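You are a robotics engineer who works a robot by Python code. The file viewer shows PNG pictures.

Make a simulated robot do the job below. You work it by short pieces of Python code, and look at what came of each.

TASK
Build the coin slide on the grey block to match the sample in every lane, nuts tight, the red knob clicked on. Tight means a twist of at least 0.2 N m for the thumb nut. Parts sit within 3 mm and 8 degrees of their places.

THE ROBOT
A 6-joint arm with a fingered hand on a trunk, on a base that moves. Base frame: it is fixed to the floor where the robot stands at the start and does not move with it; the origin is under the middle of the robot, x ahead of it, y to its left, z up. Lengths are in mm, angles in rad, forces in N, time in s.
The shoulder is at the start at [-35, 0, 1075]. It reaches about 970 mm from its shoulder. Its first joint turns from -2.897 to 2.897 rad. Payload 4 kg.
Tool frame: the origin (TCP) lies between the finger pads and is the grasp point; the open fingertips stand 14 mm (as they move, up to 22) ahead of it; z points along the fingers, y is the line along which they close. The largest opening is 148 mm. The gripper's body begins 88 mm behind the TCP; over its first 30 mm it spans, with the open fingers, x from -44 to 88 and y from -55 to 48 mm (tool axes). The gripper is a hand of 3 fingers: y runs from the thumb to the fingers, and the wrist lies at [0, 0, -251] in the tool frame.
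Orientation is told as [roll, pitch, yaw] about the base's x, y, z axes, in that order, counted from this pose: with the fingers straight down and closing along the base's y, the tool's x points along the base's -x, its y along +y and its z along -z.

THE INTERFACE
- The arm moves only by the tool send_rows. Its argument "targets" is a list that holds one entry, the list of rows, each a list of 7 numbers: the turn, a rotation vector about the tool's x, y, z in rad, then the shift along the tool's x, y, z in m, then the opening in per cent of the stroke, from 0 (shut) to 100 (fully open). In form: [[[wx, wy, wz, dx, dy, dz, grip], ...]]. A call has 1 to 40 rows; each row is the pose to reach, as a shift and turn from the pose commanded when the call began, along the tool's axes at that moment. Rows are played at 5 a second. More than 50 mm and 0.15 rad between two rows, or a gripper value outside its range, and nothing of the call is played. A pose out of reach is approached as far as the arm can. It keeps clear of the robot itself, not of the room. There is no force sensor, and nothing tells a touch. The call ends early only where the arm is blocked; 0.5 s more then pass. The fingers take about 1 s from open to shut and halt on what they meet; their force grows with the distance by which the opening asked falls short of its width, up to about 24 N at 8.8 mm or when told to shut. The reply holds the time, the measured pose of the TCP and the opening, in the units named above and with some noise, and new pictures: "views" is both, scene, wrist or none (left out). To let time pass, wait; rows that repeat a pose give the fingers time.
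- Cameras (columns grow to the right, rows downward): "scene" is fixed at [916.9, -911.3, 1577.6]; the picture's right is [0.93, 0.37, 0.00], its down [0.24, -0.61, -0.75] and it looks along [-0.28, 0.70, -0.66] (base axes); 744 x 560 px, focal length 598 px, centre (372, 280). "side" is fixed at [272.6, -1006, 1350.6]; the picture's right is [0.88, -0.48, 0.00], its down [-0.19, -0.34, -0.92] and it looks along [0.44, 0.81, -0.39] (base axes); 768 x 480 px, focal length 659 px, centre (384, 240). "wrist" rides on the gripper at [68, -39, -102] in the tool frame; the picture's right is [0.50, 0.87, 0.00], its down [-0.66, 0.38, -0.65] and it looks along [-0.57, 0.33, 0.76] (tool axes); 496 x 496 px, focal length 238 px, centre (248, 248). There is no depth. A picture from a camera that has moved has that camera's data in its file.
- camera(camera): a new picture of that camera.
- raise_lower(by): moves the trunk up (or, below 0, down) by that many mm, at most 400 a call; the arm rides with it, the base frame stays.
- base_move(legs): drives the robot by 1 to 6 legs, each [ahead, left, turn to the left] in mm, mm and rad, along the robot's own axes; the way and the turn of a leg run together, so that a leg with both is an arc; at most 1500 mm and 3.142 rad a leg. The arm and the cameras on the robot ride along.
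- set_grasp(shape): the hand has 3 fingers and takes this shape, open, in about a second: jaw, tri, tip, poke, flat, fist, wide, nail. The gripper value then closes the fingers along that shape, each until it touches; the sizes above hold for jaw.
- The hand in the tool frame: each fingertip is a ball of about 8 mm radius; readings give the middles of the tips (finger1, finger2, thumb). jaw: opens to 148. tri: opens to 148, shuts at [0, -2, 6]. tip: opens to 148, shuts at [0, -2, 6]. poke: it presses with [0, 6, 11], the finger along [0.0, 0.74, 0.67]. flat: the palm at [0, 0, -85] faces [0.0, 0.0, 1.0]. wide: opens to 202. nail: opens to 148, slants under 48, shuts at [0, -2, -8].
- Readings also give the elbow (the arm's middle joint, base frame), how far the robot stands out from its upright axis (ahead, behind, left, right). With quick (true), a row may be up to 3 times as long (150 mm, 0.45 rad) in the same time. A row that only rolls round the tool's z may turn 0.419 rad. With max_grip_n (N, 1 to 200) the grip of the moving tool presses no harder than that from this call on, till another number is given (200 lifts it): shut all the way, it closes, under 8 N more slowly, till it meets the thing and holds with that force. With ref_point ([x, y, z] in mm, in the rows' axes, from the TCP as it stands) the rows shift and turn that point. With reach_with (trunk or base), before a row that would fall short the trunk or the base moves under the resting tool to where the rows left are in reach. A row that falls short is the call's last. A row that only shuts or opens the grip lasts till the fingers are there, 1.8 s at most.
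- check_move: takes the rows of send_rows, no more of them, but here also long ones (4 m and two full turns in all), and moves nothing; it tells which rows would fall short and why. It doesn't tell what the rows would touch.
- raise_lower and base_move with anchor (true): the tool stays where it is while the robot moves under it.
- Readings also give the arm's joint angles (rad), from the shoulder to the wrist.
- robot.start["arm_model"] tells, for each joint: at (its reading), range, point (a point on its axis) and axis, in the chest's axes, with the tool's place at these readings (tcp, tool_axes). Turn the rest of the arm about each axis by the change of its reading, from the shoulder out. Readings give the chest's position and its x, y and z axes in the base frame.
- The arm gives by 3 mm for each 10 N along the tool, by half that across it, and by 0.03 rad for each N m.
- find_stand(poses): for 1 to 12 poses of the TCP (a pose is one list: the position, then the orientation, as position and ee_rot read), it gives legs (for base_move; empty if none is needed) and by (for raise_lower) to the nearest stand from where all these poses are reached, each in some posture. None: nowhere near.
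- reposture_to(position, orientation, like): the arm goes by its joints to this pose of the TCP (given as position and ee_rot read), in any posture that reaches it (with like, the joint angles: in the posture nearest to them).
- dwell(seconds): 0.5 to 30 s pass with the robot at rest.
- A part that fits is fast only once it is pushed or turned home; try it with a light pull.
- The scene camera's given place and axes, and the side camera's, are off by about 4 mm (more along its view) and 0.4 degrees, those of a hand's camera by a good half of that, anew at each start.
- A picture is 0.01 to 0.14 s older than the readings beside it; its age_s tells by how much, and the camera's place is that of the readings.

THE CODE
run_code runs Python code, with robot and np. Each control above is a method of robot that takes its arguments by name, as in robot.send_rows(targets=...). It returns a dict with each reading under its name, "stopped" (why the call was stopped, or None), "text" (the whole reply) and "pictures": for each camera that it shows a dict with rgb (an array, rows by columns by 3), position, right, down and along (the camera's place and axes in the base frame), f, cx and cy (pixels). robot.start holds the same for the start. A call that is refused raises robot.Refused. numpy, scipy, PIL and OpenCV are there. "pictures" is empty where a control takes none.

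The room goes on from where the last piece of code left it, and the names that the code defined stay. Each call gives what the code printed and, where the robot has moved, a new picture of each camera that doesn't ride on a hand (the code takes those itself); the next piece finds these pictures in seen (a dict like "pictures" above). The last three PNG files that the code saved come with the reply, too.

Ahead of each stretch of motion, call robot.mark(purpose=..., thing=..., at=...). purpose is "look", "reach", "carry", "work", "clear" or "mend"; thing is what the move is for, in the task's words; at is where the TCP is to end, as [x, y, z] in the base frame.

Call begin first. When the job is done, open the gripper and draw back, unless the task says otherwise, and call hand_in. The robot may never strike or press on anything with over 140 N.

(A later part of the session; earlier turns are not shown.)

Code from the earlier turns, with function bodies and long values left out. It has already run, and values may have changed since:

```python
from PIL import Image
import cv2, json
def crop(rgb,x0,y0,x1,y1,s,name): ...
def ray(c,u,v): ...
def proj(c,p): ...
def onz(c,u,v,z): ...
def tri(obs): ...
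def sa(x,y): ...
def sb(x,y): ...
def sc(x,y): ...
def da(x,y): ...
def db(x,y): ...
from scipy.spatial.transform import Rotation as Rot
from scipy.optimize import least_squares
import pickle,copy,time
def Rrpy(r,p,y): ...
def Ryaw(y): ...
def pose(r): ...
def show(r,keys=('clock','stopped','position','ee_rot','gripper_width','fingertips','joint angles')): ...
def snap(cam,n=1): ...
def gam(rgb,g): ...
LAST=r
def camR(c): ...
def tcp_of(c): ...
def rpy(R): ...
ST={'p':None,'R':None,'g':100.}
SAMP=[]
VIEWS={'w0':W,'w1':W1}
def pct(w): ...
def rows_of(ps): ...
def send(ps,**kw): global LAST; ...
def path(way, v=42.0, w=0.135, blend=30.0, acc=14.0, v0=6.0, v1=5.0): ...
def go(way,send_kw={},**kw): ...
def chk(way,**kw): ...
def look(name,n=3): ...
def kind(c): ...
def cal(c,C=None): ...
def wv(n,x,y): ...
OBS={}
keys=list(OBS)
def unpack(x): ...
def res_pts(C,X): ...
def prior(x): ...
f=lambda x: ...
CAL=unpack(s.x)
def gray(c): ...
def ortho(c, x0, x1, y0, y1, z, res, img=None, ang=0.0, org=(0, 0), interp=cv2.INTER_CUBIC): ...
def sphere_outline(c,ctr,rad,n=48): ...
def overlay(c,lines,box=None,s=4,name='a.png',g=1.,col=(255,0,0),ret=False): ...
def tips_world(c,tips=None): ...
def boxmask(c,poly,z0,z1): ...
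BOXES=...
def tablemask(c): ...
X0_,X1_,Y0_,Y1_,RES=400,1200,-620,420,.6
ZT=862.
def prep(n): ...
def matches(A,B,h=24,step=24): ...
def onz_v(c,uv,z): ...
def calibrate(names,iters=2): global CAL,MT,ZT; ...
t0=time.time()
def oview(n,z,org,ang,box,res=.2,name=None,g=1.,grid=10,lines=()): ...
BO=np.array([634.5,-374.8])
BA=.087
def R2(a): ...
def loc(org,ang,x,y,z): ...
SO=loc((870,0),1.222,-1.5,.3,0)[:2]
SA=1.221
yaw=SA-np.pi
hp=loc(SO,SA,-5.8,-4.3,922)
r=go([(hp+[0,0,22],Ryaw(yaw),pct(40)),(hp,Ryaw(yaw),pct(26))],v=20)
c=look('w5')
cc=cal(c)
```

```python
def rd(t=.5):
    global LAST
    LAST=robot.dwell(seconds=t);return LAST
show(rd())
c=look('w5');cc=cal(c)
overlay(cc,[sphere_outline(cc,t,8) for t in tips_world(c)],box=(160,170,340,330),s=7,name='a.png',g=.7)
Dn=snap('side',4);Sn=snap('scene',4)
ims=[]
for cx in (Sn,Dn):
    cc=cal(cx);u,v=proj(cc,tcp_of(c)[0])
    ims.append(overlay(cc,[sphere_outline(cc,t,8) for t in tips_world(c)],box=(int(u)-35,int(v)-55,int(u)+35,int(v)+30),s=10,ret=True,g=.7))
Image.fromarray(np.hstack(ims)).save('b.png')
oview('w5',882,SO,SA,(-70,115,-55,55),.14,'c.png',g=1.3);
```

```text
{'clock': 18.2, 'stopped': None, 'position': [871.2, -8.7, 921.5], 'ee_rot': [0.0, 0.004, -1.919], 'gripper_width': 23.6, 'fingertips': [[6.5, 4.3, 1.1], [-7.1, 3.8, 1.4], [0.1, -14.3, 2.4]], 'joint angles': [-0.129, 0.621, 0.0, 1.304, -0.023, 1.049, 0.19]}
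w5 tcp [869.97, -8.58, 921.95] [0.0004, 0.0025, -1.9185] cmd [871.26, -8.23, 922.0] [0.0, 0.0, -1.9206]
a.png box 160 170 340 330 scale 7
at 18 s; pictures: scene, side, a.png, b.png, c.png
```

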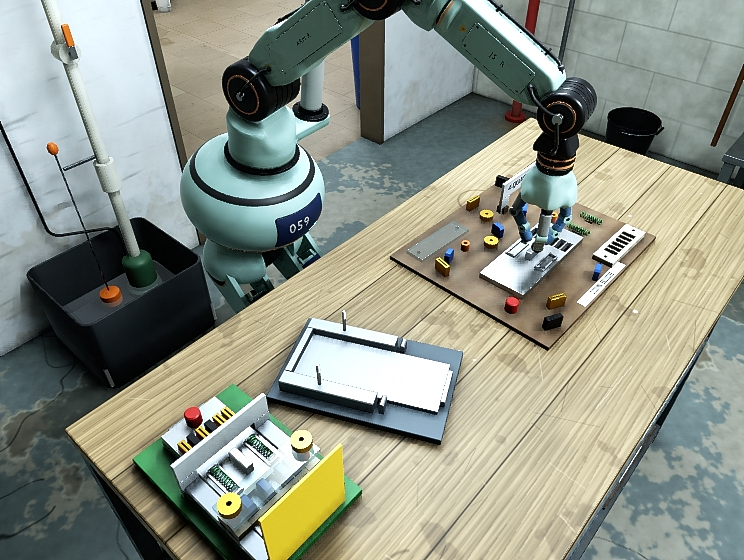

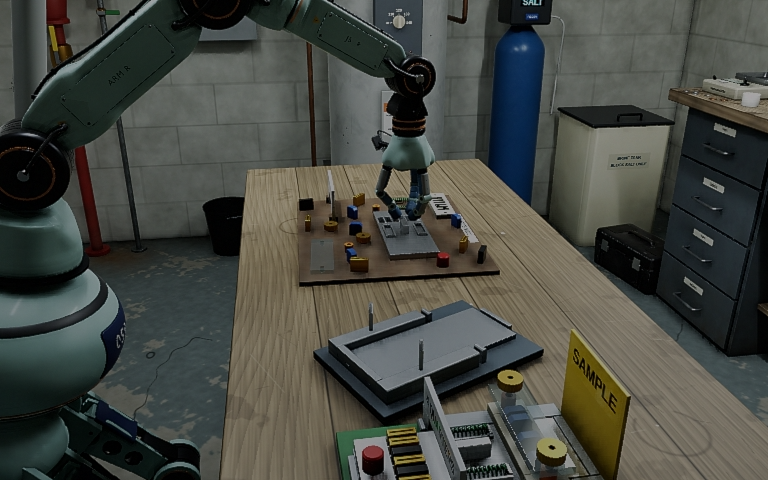

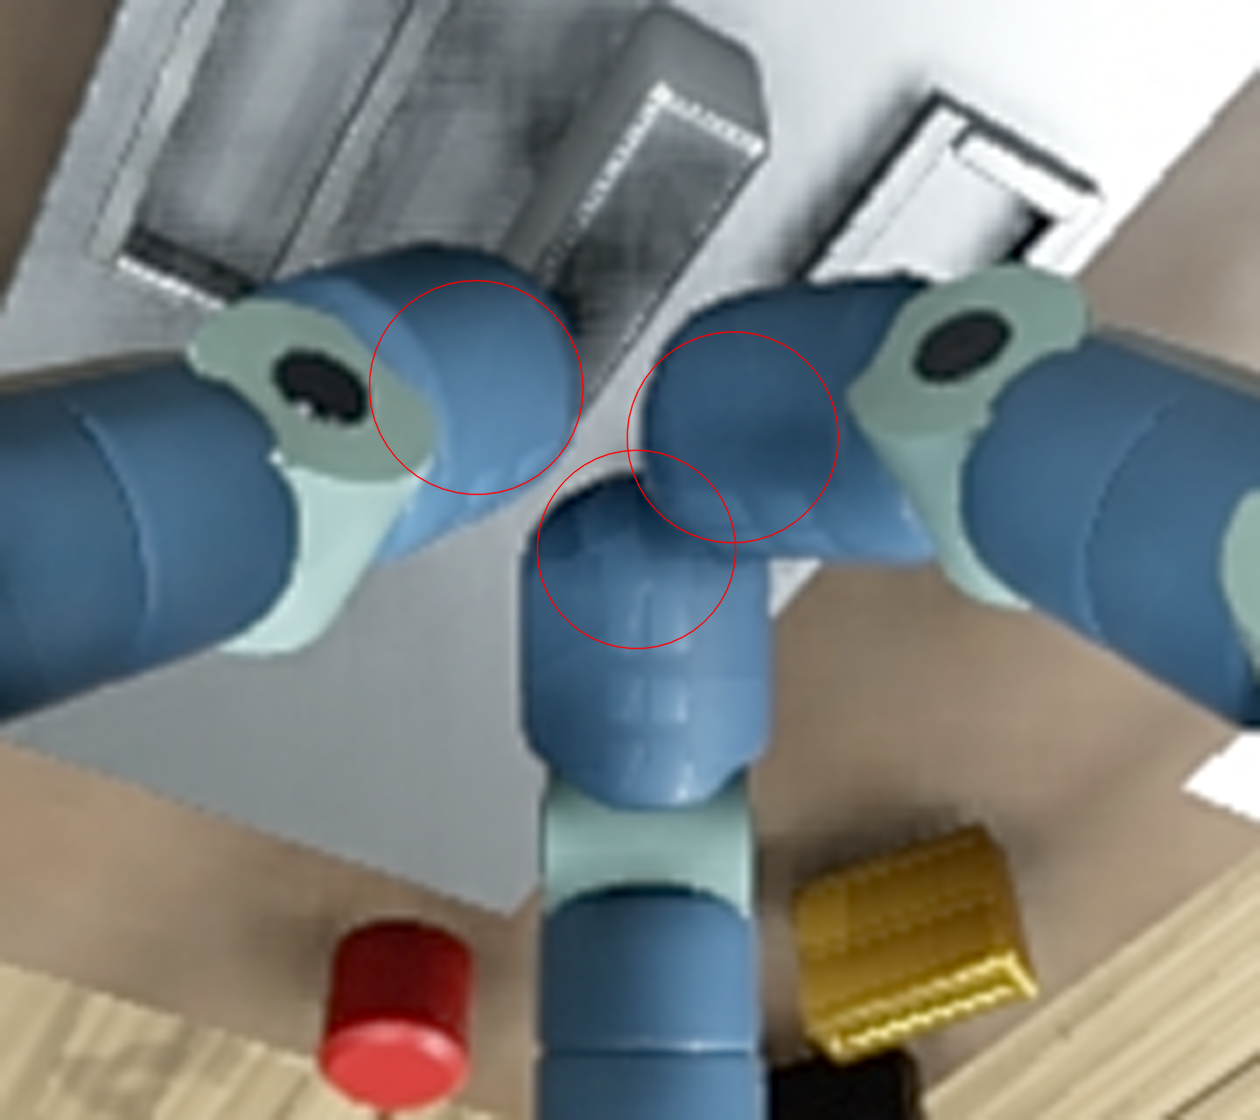

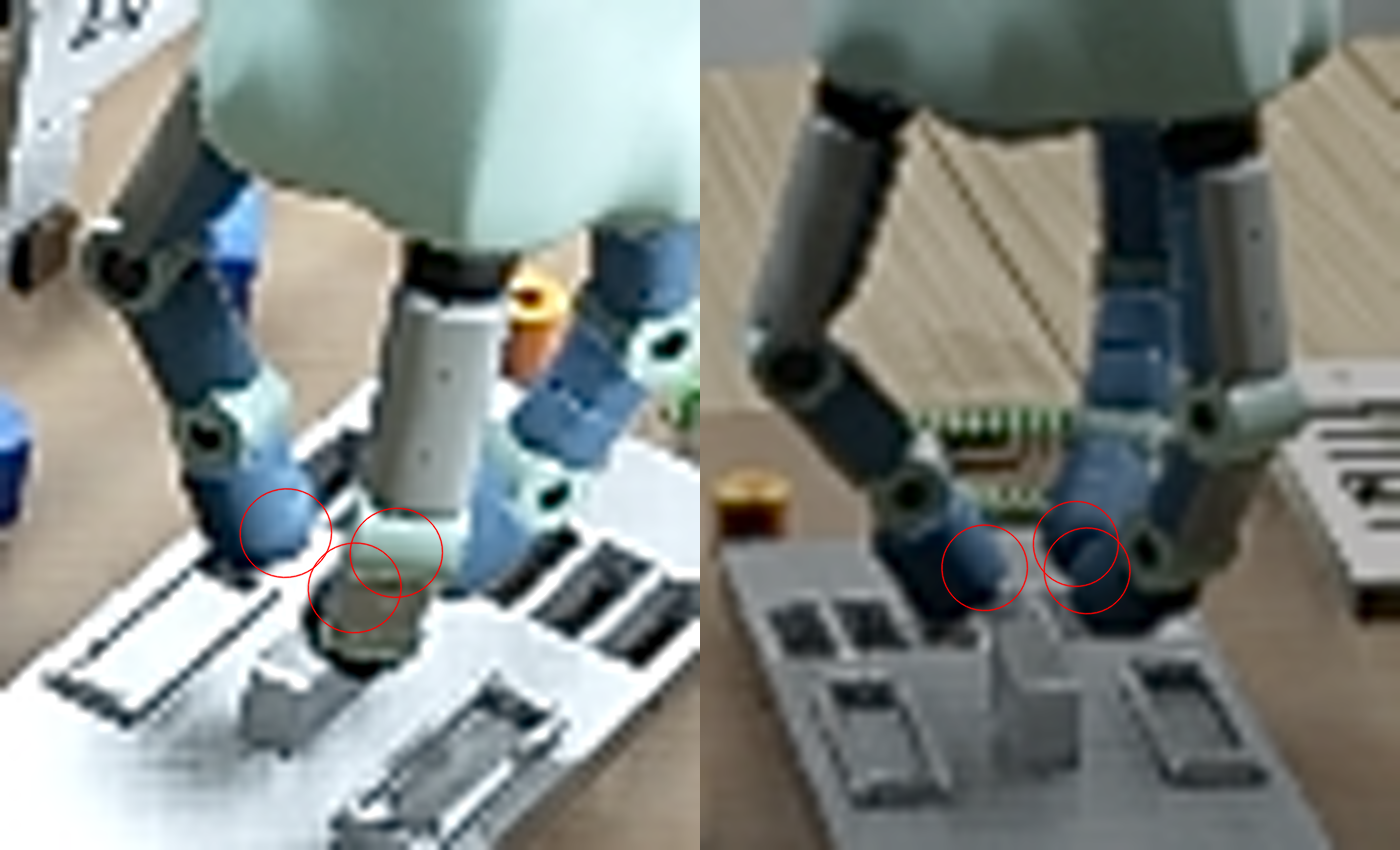

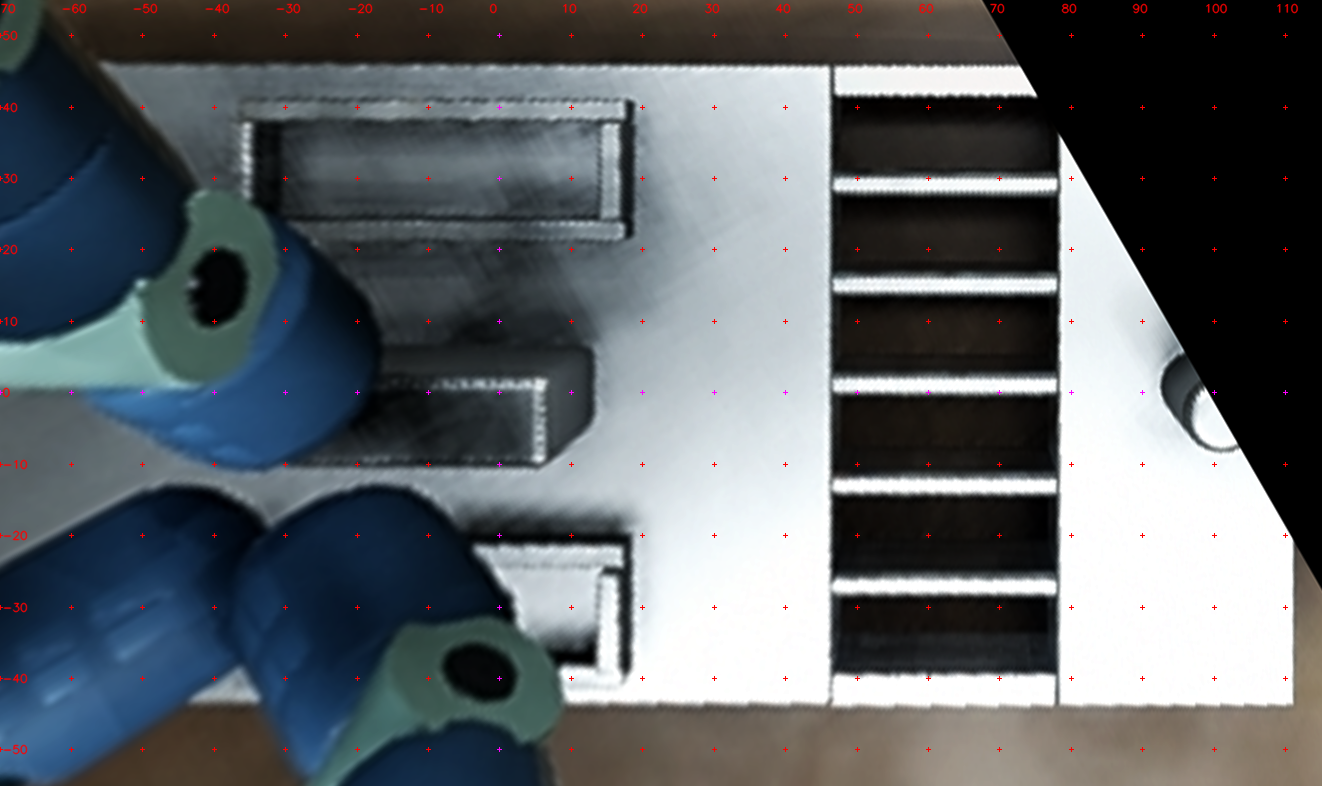

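```python
show(rd(1.0))
print(LAST['text'])
c=look('w5');cc=cal(c)
overlay(cc,[sphere_outline(cc,t,8) for t in tips_world(c)],box=(0,0,496,496),s=2.5,name='a.png',g=.8)
```

```text
{'clock': 19.2, 'stopped': None, 'position': [871.2, -8.7, 921.5], 'ee_rot': [0.0, 0.004, -1.919], 'gripper_width': 25.4, 'fingertips': [[18.6, 10.7, 6.1], [-17.7, 10.1, 6.4], [0.3, -20.3, 5.9]], 'joint angles': [-0.129, 0.621, 0.0, 1.304, -0.023, 1.049, 0.19]}
clock: 19.2
position: [871.2, -8.7, 921.5]
ee_rot: [0.0, 0.004, -1.919]
gripper_width: 25.4
shape: jaw
fingertips: [[18.6, 10.7, 6.1], [-17.7, 10.1, 6.4], [0.3, -20.3, 5.9]]
joint angles: [-0.129, 0.621, 0.0, 1.304, -0.023, 1.049, 0.19]
elbow: [556.2, 39.1, 1313.9]
trunk travel left (down, up): [-227.0, 90.0]
robot x, y, heading: [301.1, 88.3, -0.297]
stands out: [621.0, 302.0, 366.0, 260.0]
chest position: [240.0, 103.4, 1080.8]
chest axes: [[0.943, -0.2873, -0.1677], [0.2915, 0.9566, 0.0], [0.1604, -0.0489, 0.9858]]
w5 tcp [869.97, -8.58, 921.84] [0.0004, 0.0026, -1.9184] cmd [871.26, -8.23, 922.0] [0.0, 0.0, -1.9206]
a.png box 0 0 496 496 scale 2.5
at 19 s; pictures: scene, side, a.png
```

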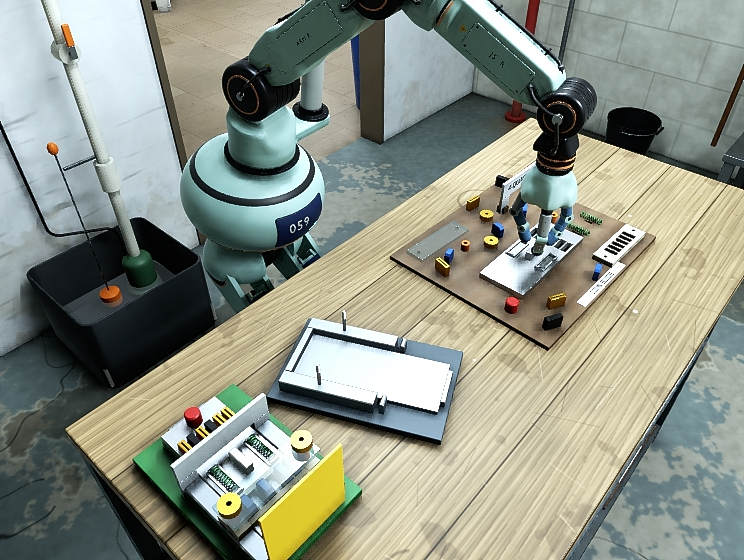

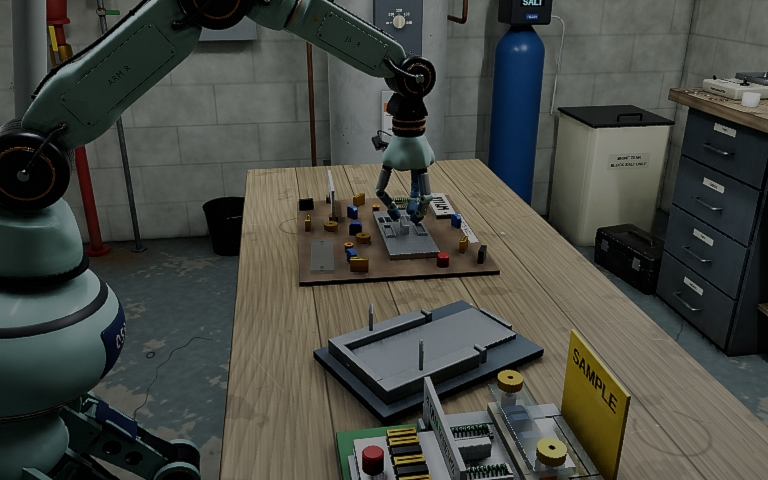

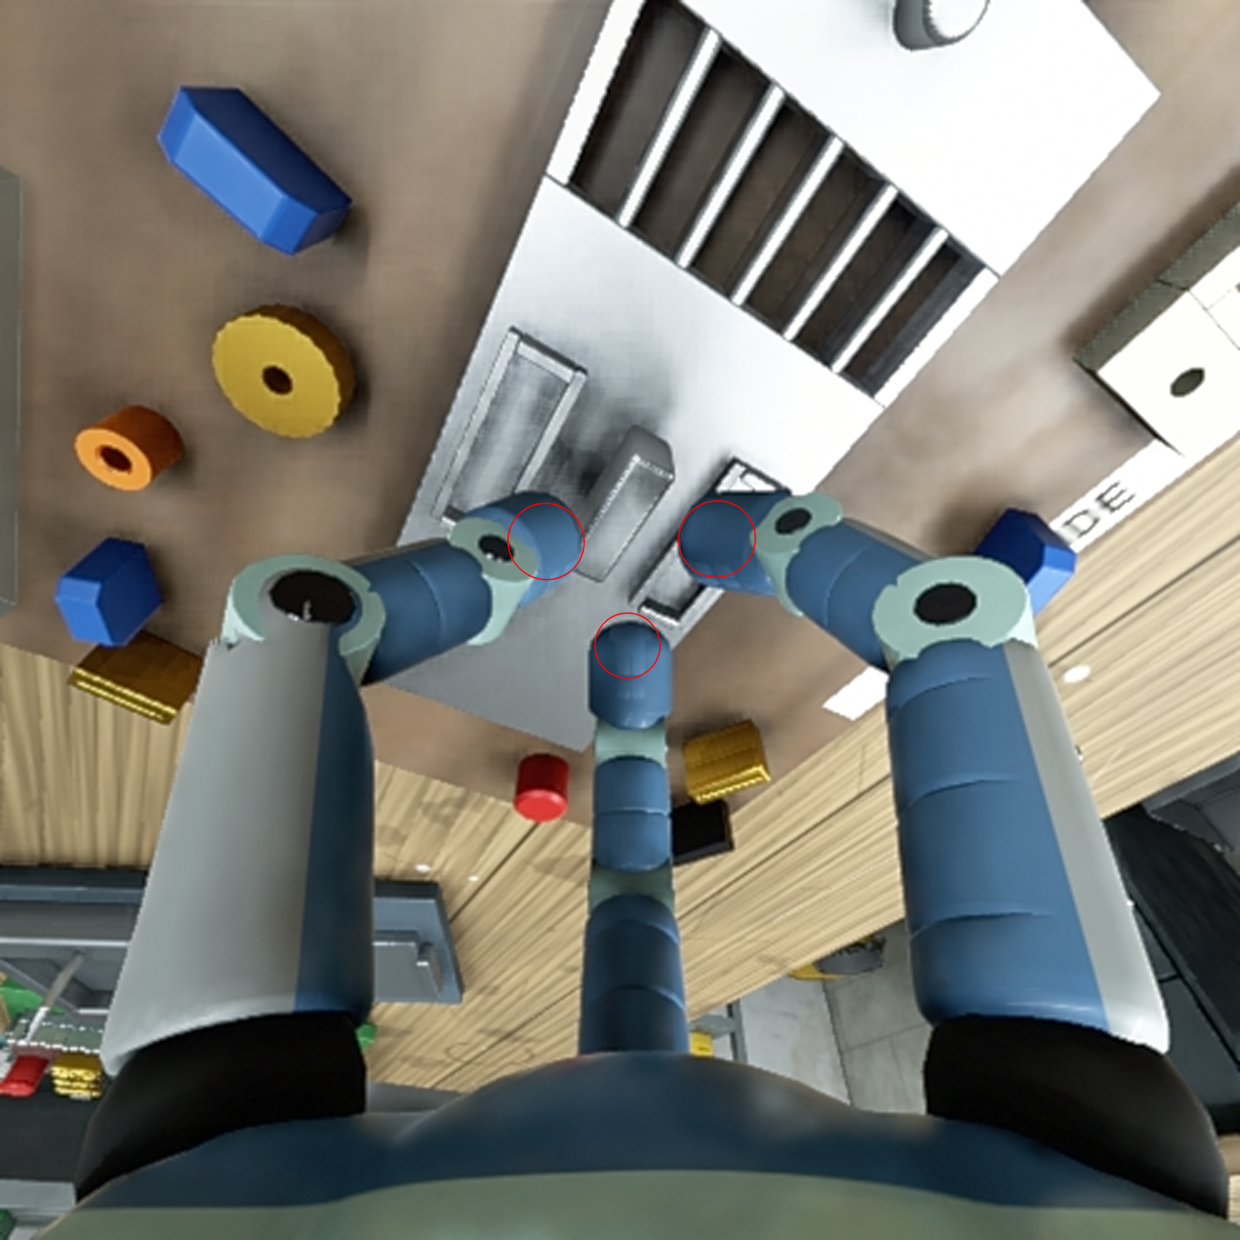

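```python
for s_ in SAMP: print(np.round(s_[0],2).tolist(),np.round(s_[1]*1000,1).tolist())
Dn=snap('side',4);Sn=snap('scene',4)
ims=[]
for cx in (Sn,Dn):
    cc=cal(cx);u,v=proj(cc,tcp_of(c)[0])
    ims.append(overlay(cc,[sphere_outline(cc,t,8) for t in tips_world(c)],box=(int(u)-35,int(v)-55,int(u)+35,int(v)+30),s=10,ret=True,g=.7))
Image.fromarray(np.hstack(ims)).save('b.png')
def rect(x0,x1,y0,y1,z): return [(x0,y0,z),(x1,y0,z),(x1,y1,z),(x0,y1,z),(x0,y0,z)]
def toW(org,ang,z,L): 
    L=np.array(L,float);return np.c_[np.array(org)[:2]+L[:,:2]@R2(ang).T,L[:,2]+z]
def sample_img(img,uv):
    uv=(np.asarray(uv)-.5).astype(np.float32);sh=uv.shape[:-1]
    o=cv2.remap(img,uv.reshape(-1,1,2)[...,0],uv.reshape(-1,1,2)[...,1],cv2.INTER_CUBIC,borderMode=cv2.BORDER_REPLICATE)
    return o.reshape(sh+o.shape[2:])
def finger_mask(c,pad=2.):
    # capsules along the three fingers, from the tips' readings
    m=np.zeros(c['rgb'].shape[:2],np.uint8)
    if 'tips' not in c: return m
    p,R=tcp_of(c['raw']) if 'raw' in c else tcp_of(c)
    for t in c['tips']:
        r=np.hypot(*t[:2]);e=np.r_[t[:2]/r,0];zz=np.array([0,0,1.])
        J=[(t,9.5),(e*np.interp(r,[8,21,82],[19,30,80])+zz*(t[2]-13),11),(e*np.interp(r,[8,21,82],[39,46,72])+zz*-35,13),(e*38+zz*-82,12)]
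        for (a,ra),(b,rb) in zip(J[:-1],J[1:]):
            uv=np.vstack([proj(c,sphere_outline(c,p+R@q,rr+pad,20)) for q,rr in ((a,ra),(b,rb))])
            cv2.fillConvexPoly(m,cv2.convexHull(np.clip(uv,-3000,3000).astype(np.int32)),1)
    m[415:]=1
    return m
def calv(n):
    c=VIEWS[n] if isinstance(n,str) else n;d=cal(c);d['raw']=c;return d
def find_edges(c,A,B,pol,search,mask,minc=6,step=2.):
    a,b=proj(c,A),proj(c,B);L=np.linalg.norm(b-a)
    if L<1.5 or (A-c['position'])@c['along']<10 or (B-c['position'])@c['along']<10:return np.zeros((0,2))
    t=(b-a)/L;n=np.array([-t[1],t[0]]);k=max(int(L/step),1);q=a+np.outer((np.arange(k)+.5)/k*L,t)
    H,Wd=mask.shape;ok=(q[:,0]>4)&(q[:,0]<Wd-4)&(q[:,1]>4)&(q[:,1]<H-4);q=q[ok]
    if len(q)==0:return q
    q=q[mask[q[:,1].astype(int),q[:,0].astype(int)]==0]
    if len(q)==0:return q
    ss=np.arange(-search-1,search+1.01,.25)
    img=c.get('feat');img=c['rgb'].astype(np.float32) if img is None else img
    pr=np.mean([sample_img(img,q[:,None]+ss[None,:,None]*n+o*t) for o in (-.7,0,.7)],0)
    if pr.ndim==2:pr=pr[...,None]
    g=(pr[:,4:]-pr[:,:-4]);s2=ss[2:-2]
    g=np.sqrt((g**2).mean(-1)) if pol==0 else pol*g.mean(-1)
    out=[]
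    for qi,gi in zip(q,g):
        j=int(np.argmax(gi[1:-1]*(1-.35*(s2[1:-1]/(search+.5))**2)))+1
        while 1<j<len(gi)-2 and max(gi[j-1],gi[j+1])>gi[j]: j+=1 if gi[j+1]>gi[j-1] else -1
        if gi[j]<minc or gi[j]<gi[j-1] or gi[j]<gi[j+1]:continue
        den=gi[j-1]-2*gi[j]+gi[j+1];out.append(qi+n*(s2[j]+(.125*(gi[j-1]-gi[j+1])/den if den<0 else 0)))
    return np.array(out).reshape(-1,2)
def fit(model,x0,views,sig=None,searches=(3,2,1.2),minc=6,verbose=True,fs=.35):
    # model(x,c) -> list of (A,B,pol) world segments seen by camera c
    x0=np.array(x0,float);x=x0.copy();cs=[calv(v) if not (isinstance(v,dict) and 'raw' in v) else v for v in views];ms=[finger_mask(c) for c in cs]
    sig=np.full(len(x),10.) if sig is None else np.array(sig,float);free=sig>0
    for se in searches:
        E=[[find_edges(c,np.array(A),np.array(B),pol,se,m,minc) if pol is not None else np.zeros((0,2)) for A,B,pol in model(x,c)] for c,m in zip(cs,ms)]
        def f(y):
            xx=x.copy();xx[free]=y;o=[]
            for c,Es in zip(cs,E):
                sg=model(xx,c);a=proj(c,np.array([s[0] for s in sg]));b=proj(c,np.array([s[1] for s in sg]));t=b-a;t/=np.linalg.norm(t,axis=1)[:,None]+1e-9
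                for i,e in enumerate(Es):
                    if len(e): o.append((e-a[i])@[-t[i,1],t[i,0]]/fs)
            return np.concatenate(o+[(y-x0[free])/sig[free]])
        s=least_squares(f,x[free],loss='cauchy',x_scale=np.minimum(sig[free],1));x[free]=s.x
    sd=np.zeros(len(x));sd[free]=np.sqrt(np.diag(np.linalg.pinv(s.jac.T@s.jac)))
    if verbose: print('fit',np.round(x,3).tolist(),'sd',np.round(sd,3).tolist(),'n',len(s.fun),'med px',round(float(np.median(abs(s.fun))*fs),2))
    return x
def showfit(model,x,v,name='a.png',box=None,g=1.,s=None,ret=False):
    c=calv(v) if not (isinstance(v,dict) and 'raw' in v) else v
    return overlay(c,[[A,B] for A,B,_ in model(np.array(x,float),c) if (np.array(A)-c['position'])@c['along']>10],box=box,s=s,name=name,g=g,ret=ret)
def slide_segs(hl=110,hw=44.5,p0=45.5,p1=77.,pitch=14.,wall=1.4):
    S_=[((-hl,-hw,0),(hl,-hw,0),0),((-hl,hw,0),(hl,hw,0),0),((hl,-hw,0),(hl,hw,0),0),((-hl,-hw,0),(-hl,hw,0),0)]
    for i in range(6):
        a,b=(i-3)*pitch+wall,(i-2)*pitch-wall
        S_+=[((p0+1,a,0),(p1-1,a,0),0),((p0+1,b,0),(p1-1,b,0),0),((p0,a+1,0),(p0,b-1,0),0),((p1,a+1,0),(p1,b-1,0),0)]
    return S_
def place(segs,org,ang,z): return [(*toW(org,ang,z,[A,B]),pol) for A,B,pol in segs]
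m_slide=lambda x,c:place(slide_segs(*x[4:]),x[:2],x[2],x[3])
for vs in (['w4'],['w5'],['w4','w5']):
    xs=fit(m_slide,[*SO,SA,882,110,44.5,45.5,77,14,1.4],vs,sig=[5,5,.05,5 if len(vs)>1 else 0,5,5,0,5,1,1])
showfit(m_slide,xs,'w5',box=(0,0,496,330))
```

```text
[68.5, -39.92, -101.48] [1.0, -1.0, -0.7]
[68.81, -40.55, -101.01] [-0.3, -0.7, 1.5]
[66.76, -39.57, -100.64] [-0.1, 0.9, 0.7]
[67.82, -40.54, -101.83] [0.1, -1.6, -0.4]
fit [868.898, -0.869, 1.219, 882.0, 109.721, 44.72, 45.5, 76.551, 13.943, 1.412] sd [0.033, 0.063, 0.0, 0.0, 0.069, 0.026, 0.0, 0.082, 0.018, 0.026] n 612 med px 0.11
fit [868.441, -0.142, 1.219, 882.0, 109.292, 44.726, 45.5, 77.411, 14.017, 1.091] sd [0.028, 0.026, 0.0, 0.0, 0.139, 0.018, 0.0, 0.036, 0.008, 0.011] n 794 med px 0.11
fit [867.762, 0.53, 1.22, 885.467, 108.672, 43.684, 45.5, 76.578, 13.651, 1.111] sd [0.031, 0.031, 0.0, 0.09, 0.043, 0.031, 0.0, 0.04, 0.012, 0.012] n 1393 med px 0.17
a.png box 0 0 496 330 scale 2.419
at 19 s; pictures: b.png, a.png
```

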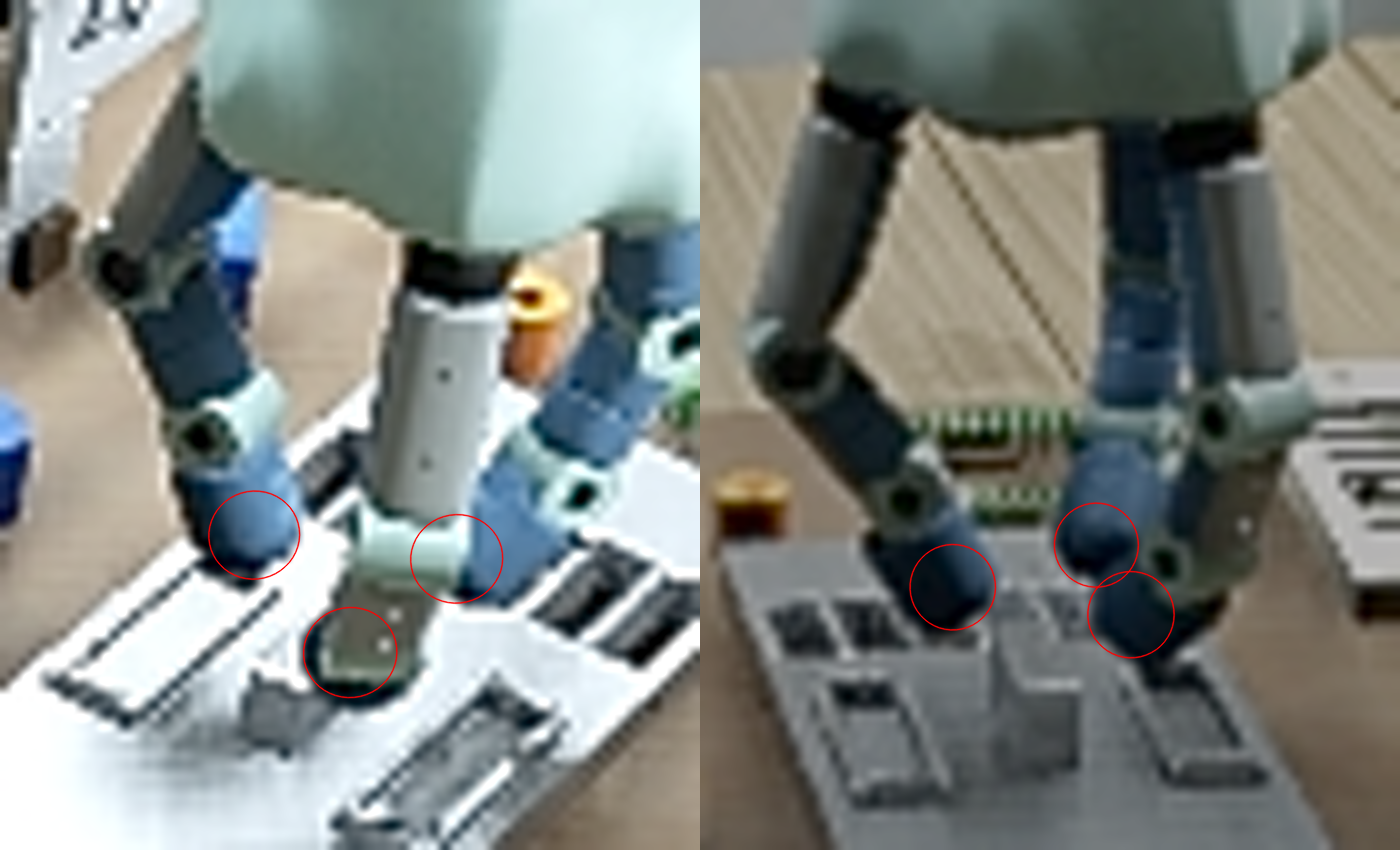

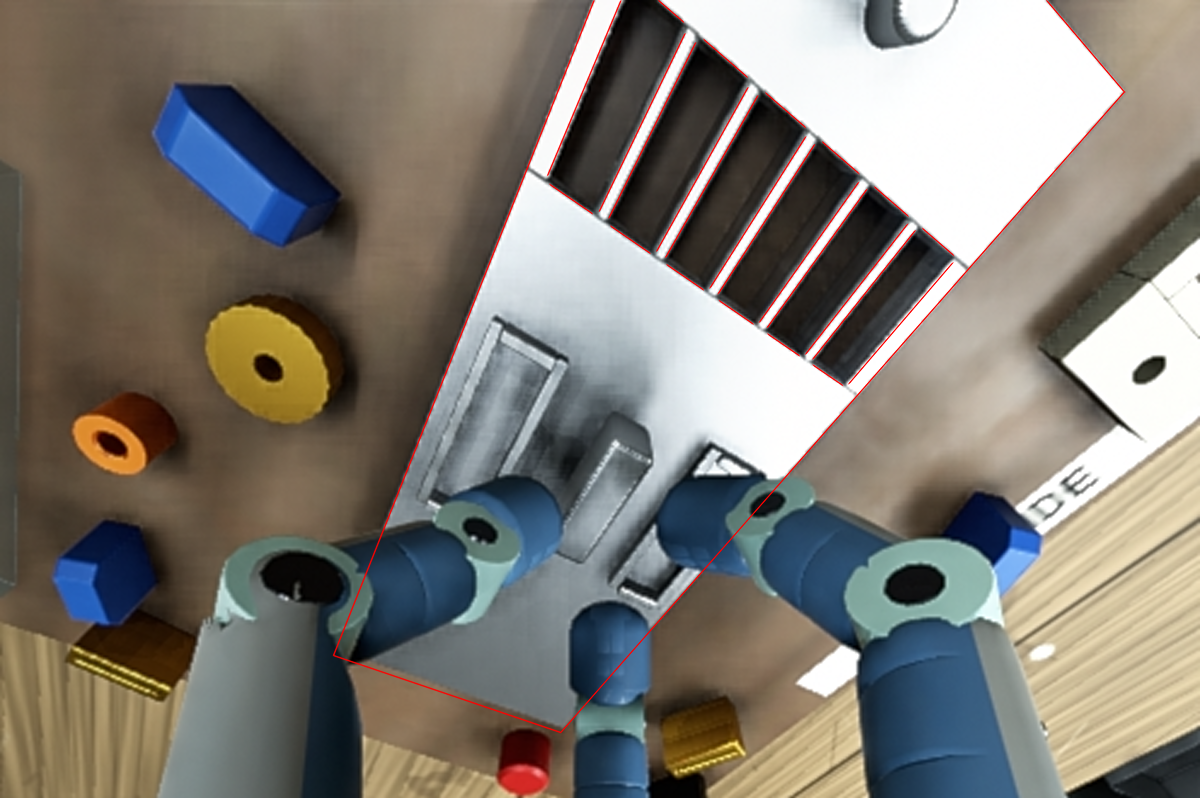

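```python
def rel(c,p_des,R_des=None):
    # commanded pose that brings the TCP (as this wrist picture places it) to the wanted pose
    p,R=tcp_of(c)
    return ST['p']+(np.array(p_des)-p),(ST['R'] if R_des is None else R_des@R.T@ST['R'])
def grip(w,**kw):
    r=send([(ST['p'],ST['R'],pct(w))],**kw);return r
SO=np.array([868.44,-.14]);SA=1.219
pd,Rd=rel(c,loc(SO,SA,-5.5,-4.3,899.6),Ryaw(SA-np.pi))
robot.mark(purpose='reach',thing='slide (its handle)',at=pd.round(1).tolist())
r=go([(pd+[0,0,12],Rd,ST['g']),(pd,Rd,ST['g'])],v=10,blend=5,v1=3);show(r)
r=grip(0);show(r)
c=look('w6');crop(c['rgb'],0,0,496,496,2.5,'a.png')
```

```text
{'clock': 20.3, 'stopped': None, 'position': [872.8, -7.1, 900.0], 'ee_rot': [-0.008, -0.004, -1.926], 'gripper_width': 25.4, 'fingertips': [[18.6, 10.7, 6.1], [-17.7, 10.1, 6.4], [0.3, -20.3, 5.9]], 'joint angles': [-0.134, 0.656, 0.0, 1.306, -0.028, 1.019, 0.208]}
{'clock': 21.2, 'stopped': None, 'position': [872.0, -8.6, 899.5], 'ee_rot': [-0.005, -0.003, -1.927], 'gripper_width': 15.8, 'fingertips': [[13.6, 7.7, 6.0], [-9.0, 7.6, 7.8], [0.2, -19.4, 5.7]], 'joint angles': [-0.134, 0.656, 0.0, 1.306, -0.028, 1.019, 0.208]}
w6 tcp [872.66, -8.56, 898.92] [-0.006, -0.0038, -1.9259] cmd [871.87, -6.44, 899.76] [-0.0004, -0.0026, -1.9247]
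at 21 s; pictures: scene, side, a.png
```

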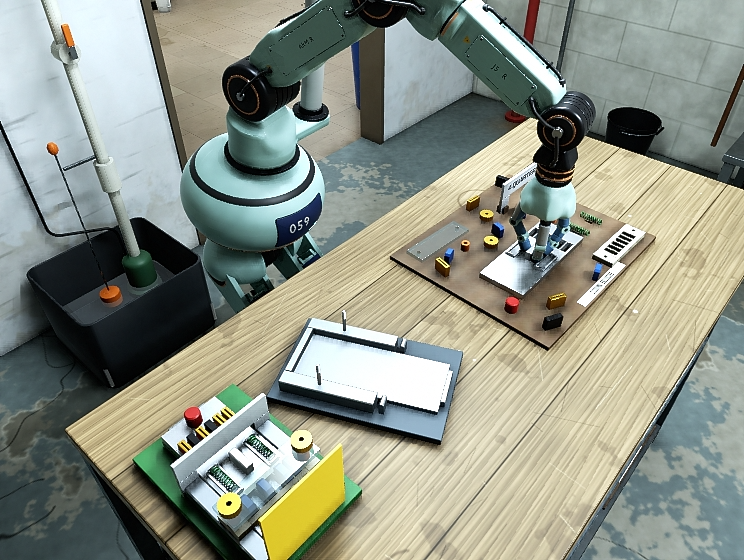

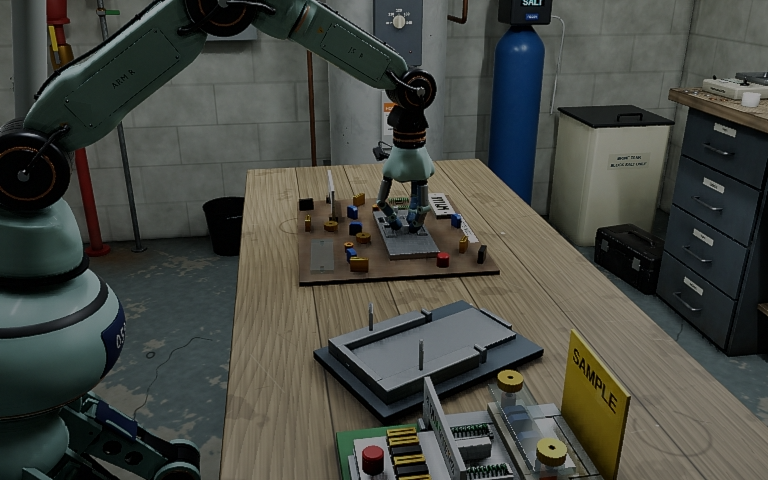

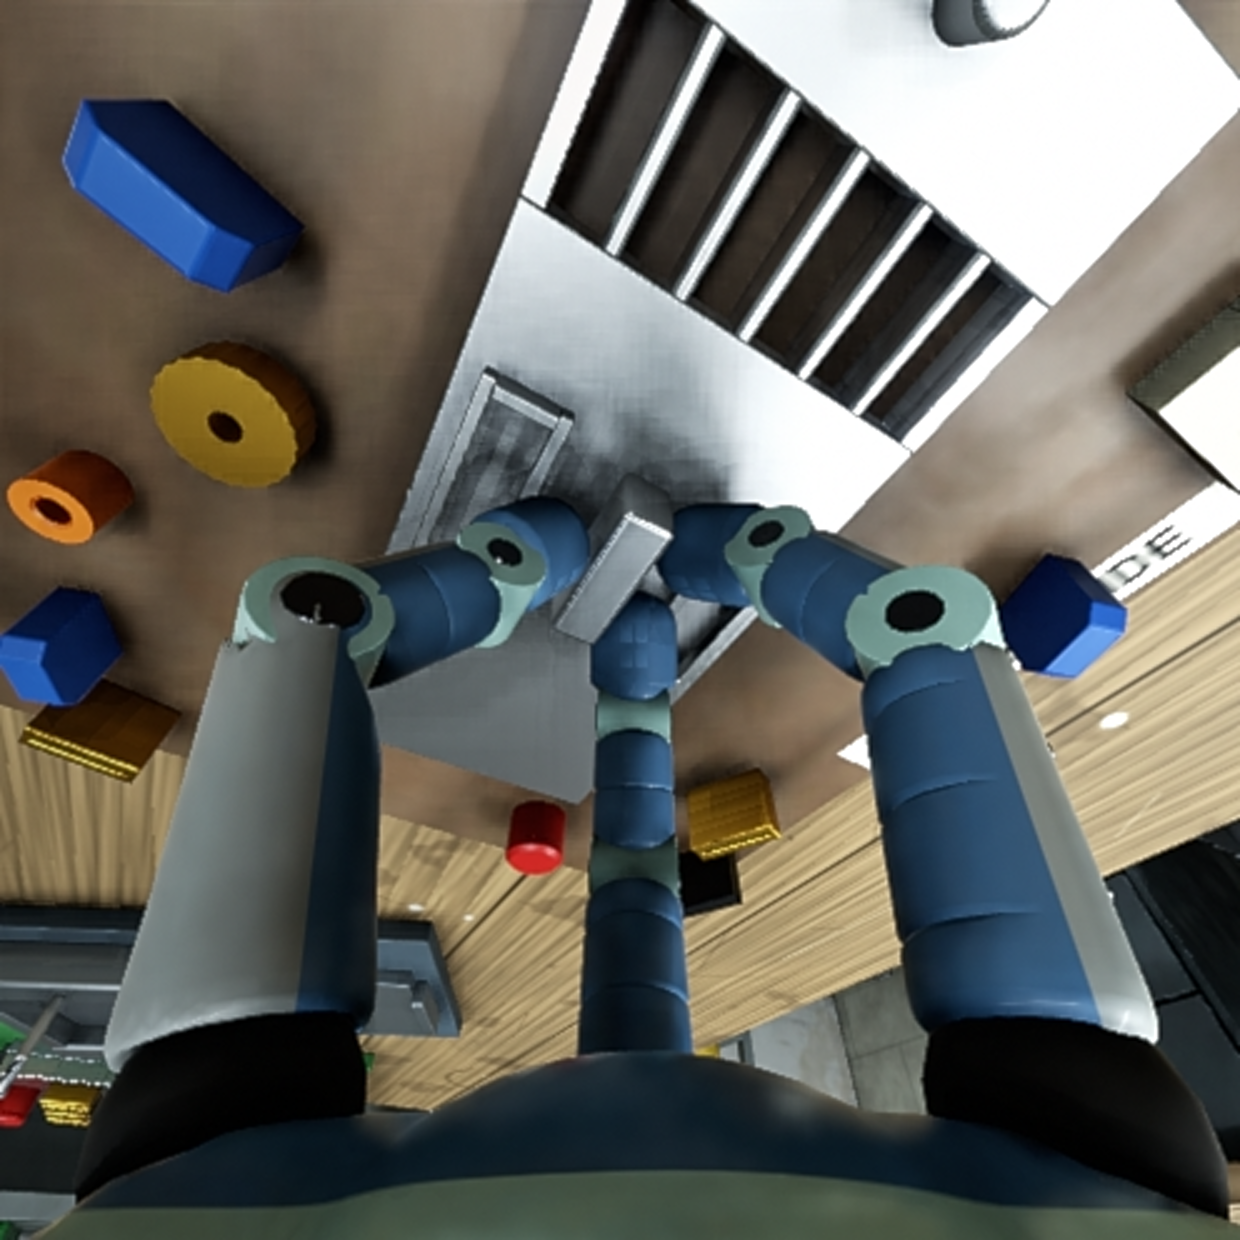

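```python
m_sl=lambda x,c:place(slide_segs(109.5,44.72,45.5,77.3,14.,1.1),x[:2],x[2],x[3])
xs6=fit(m_sl,[*SO,SA,882],['w6'],searches=(5,3,1.5))
robot.mark(purpose='carry',thing='slide',at=[689,-366,902])
r=go([(ST['p']+[0,0,35],ST['R'],0)],v=12,v0=3);show(r)
c=look('w7');crop(c['rgb'],0,0,496,496,2.5,'a.png')
def T4(p,R): T=np.eye(4);T[:3,:3]=R;T[:3,3]=p;return T
def Tof(x): return T4(x[:3],Rot.from_euler('xyz',x[3:6]).as_matrix())
def xof(T): return np.r_[T[:3,3],Rot.from_matrix(T[:3,:3]).as_euler('xyz')]
def Ttcp(c): return T4(*tcp_of(c))
def placeT(segs,T): return [(T[:3,:3]@np.array(A,float)+T[:3,3],T[:3,:3]@np.array(B,float)+T[:3,3],pol) for A,B,pol in segs]
SLS=slide_segs(109.5,44.72,45.5,77.3,14.,1.1)
m_sl6=lambda x,c:placeT(SLS,Tof(x))
G=np.linalg.inv(Ttcp(VIEWS['w6']))@Tof([xs6[0],xs6[1],xs6[3],0,0,xs6[2]])
x0=xof(Ttcp(c)@G);print(np.round(x0,3).tolist())
xs7=fit(m_sl6,x0,['w7'],sig=[5,5,5,.1,.1,.1],searches=(5,3,1.5))
showfit(m_sl6,xs7,'w7',box=(0,0,496,400))
```

```text
fit [869.778, -1.473, 1.221, 881.231] sd [0.023, 0.02, 0.0, 0.034] n 874 med px 0.19
{'clock': 22.5, 'stopped': None, 'position': [873.7, -6.7, 933.3], 'ee_rot': [-0.005, -0.003, -1.927], 'gripper_width': 14.7, 'fingertips': [[7.1, 4.2, 2.7], [-2.8, 5.1, 3.4], [0.3, -16.6, 5.1]], 'joint angles': [-0.138, 0.616, 0.0, 1.274, -0.028, 1.089, 0.209]}
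w7 tcp [873.0, -6.05, 934.39] [-0.0048, -0.0011, -1.9269] cmd [871.87, -6.44, 934.76] [-0.0004, -0.0026, -1.9247]
[870.157, 1.072, 916.702, -0.001, -0.003, 1.22]
fit [870.027, 1.667, 917.333, -0.013, -0.006, 1.242] sd [0.022, 0.023, 0.05, 0.001, 0.001, 0.0] n 888 med px 0.21
a.png box 0 0 496 400 scale 2.419
at 23 s; pictures: scene, side, a.png
```

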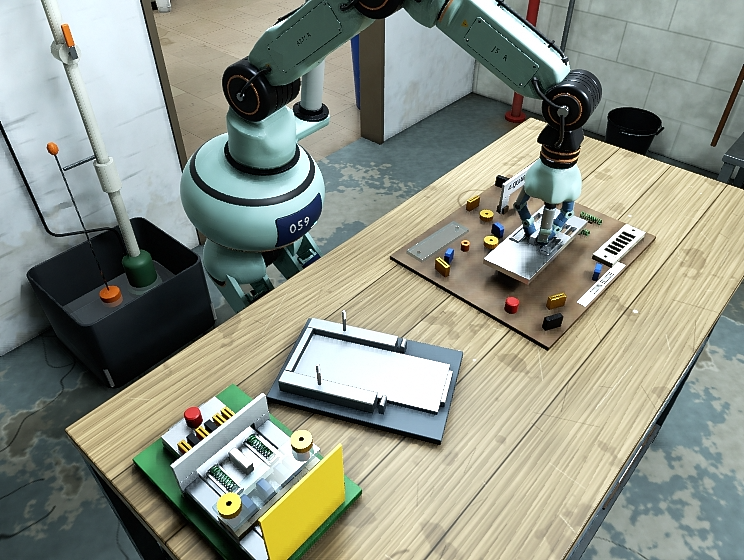

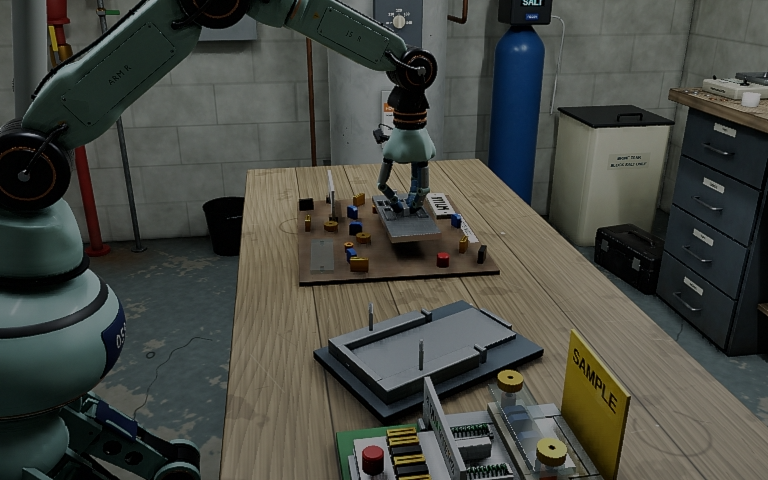

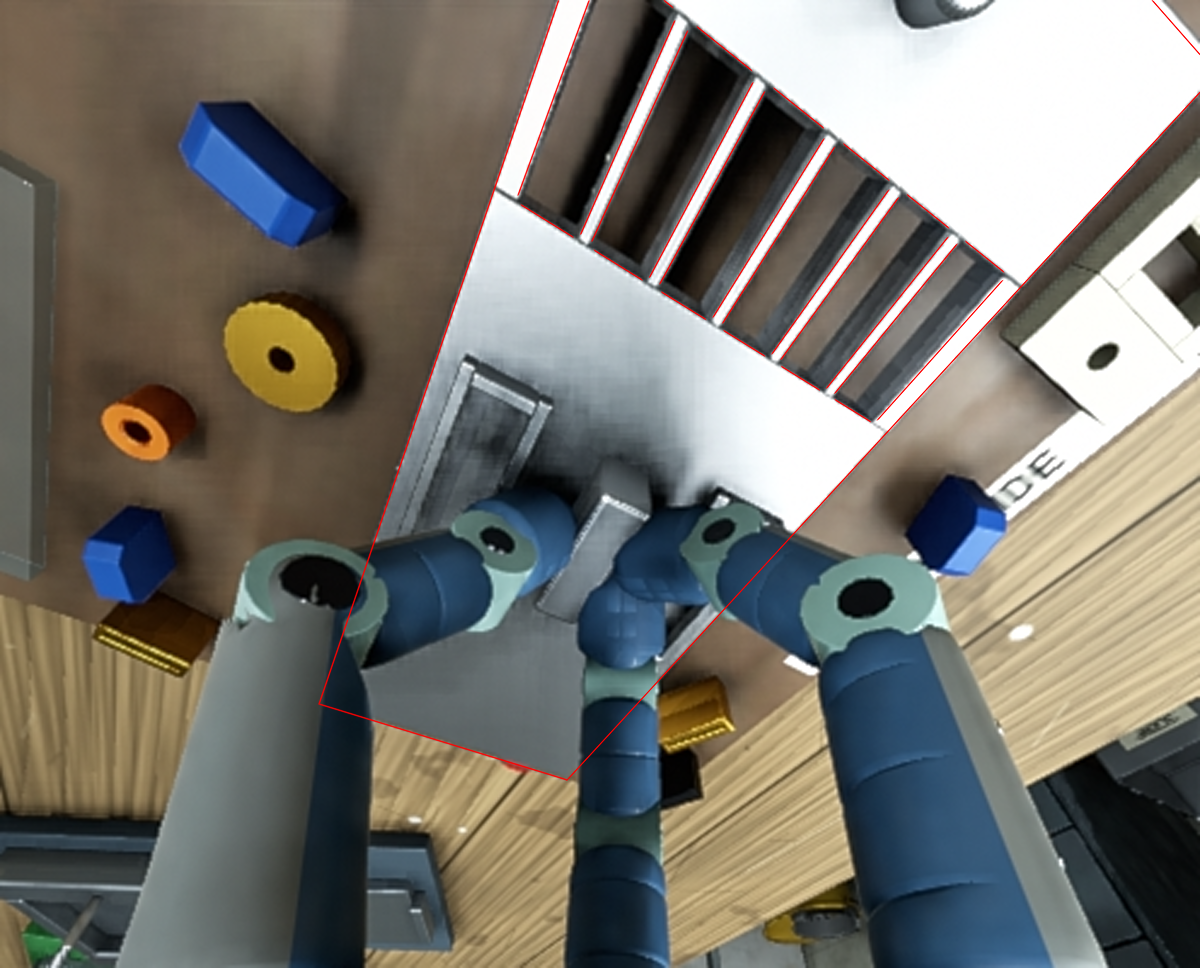

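```python
xs7=fit(m_sl6,xs7,['w7'],sig=[5,5,5,.1,.1,.1],searches=(6,5,3,1.5),fs=1.)
show(rd())
c=look('w8')
xs8=fit(m_sl6,xs7,['w8'],sig=[5,5,5,.1,.1,.1],searches=(6,5,3,1.5),fs=1.)
showfit(m_sl6,xs8,'w8',box=(0,0,496,400))
cc=cal(c);overlay(cc,[sphere_outline(cc,t,8) for t in tips_world(c)],box=(170,170,330,310),s=8,name='b.png',g=.7)
```

```text
fit [870.022, 1.697, 917.281, -0.014, -0.006, 1.242] sd [0.05, 0.042, 0.107, 0.003, 0.001, 0.001] n 887 med px 0.23
{'clock': 23.0, 'stopped': None, 'position': [873.7, -6.7, 932.8], 'ee_rot': [-0.005, -0.003, -1.927], 'gripper_width': 14.7, 'fingertips': [[7.1, 4.2, 2.7], [-2.8, 5.1, 3.4], [0.3, -16.6, 5.1]], 'joint angles': [-0.138, 0.618, 0.0, 1.272, -0.028, 1.089, 0.209]}
w8 tcp [873.01, -6.04, 933.87] [-0.0056, -0.0013, -1.9269] cmd [871.87, -6.44, 934.76] [-0.0004, -0.0026, -1.9247]
fit [869.934, 1.678, 916.771, -0.013, -0.006, 1.239] sd [0.05, 0.042, 0.11, 0.003, 0.001, 0.001] n 883 med px 0.24
a.png box 0 0 496 400 scale 2.419
b.png box 170 170 330 310 scale 8
at 23 s; pictures: scene, side, a.png, b.png
```

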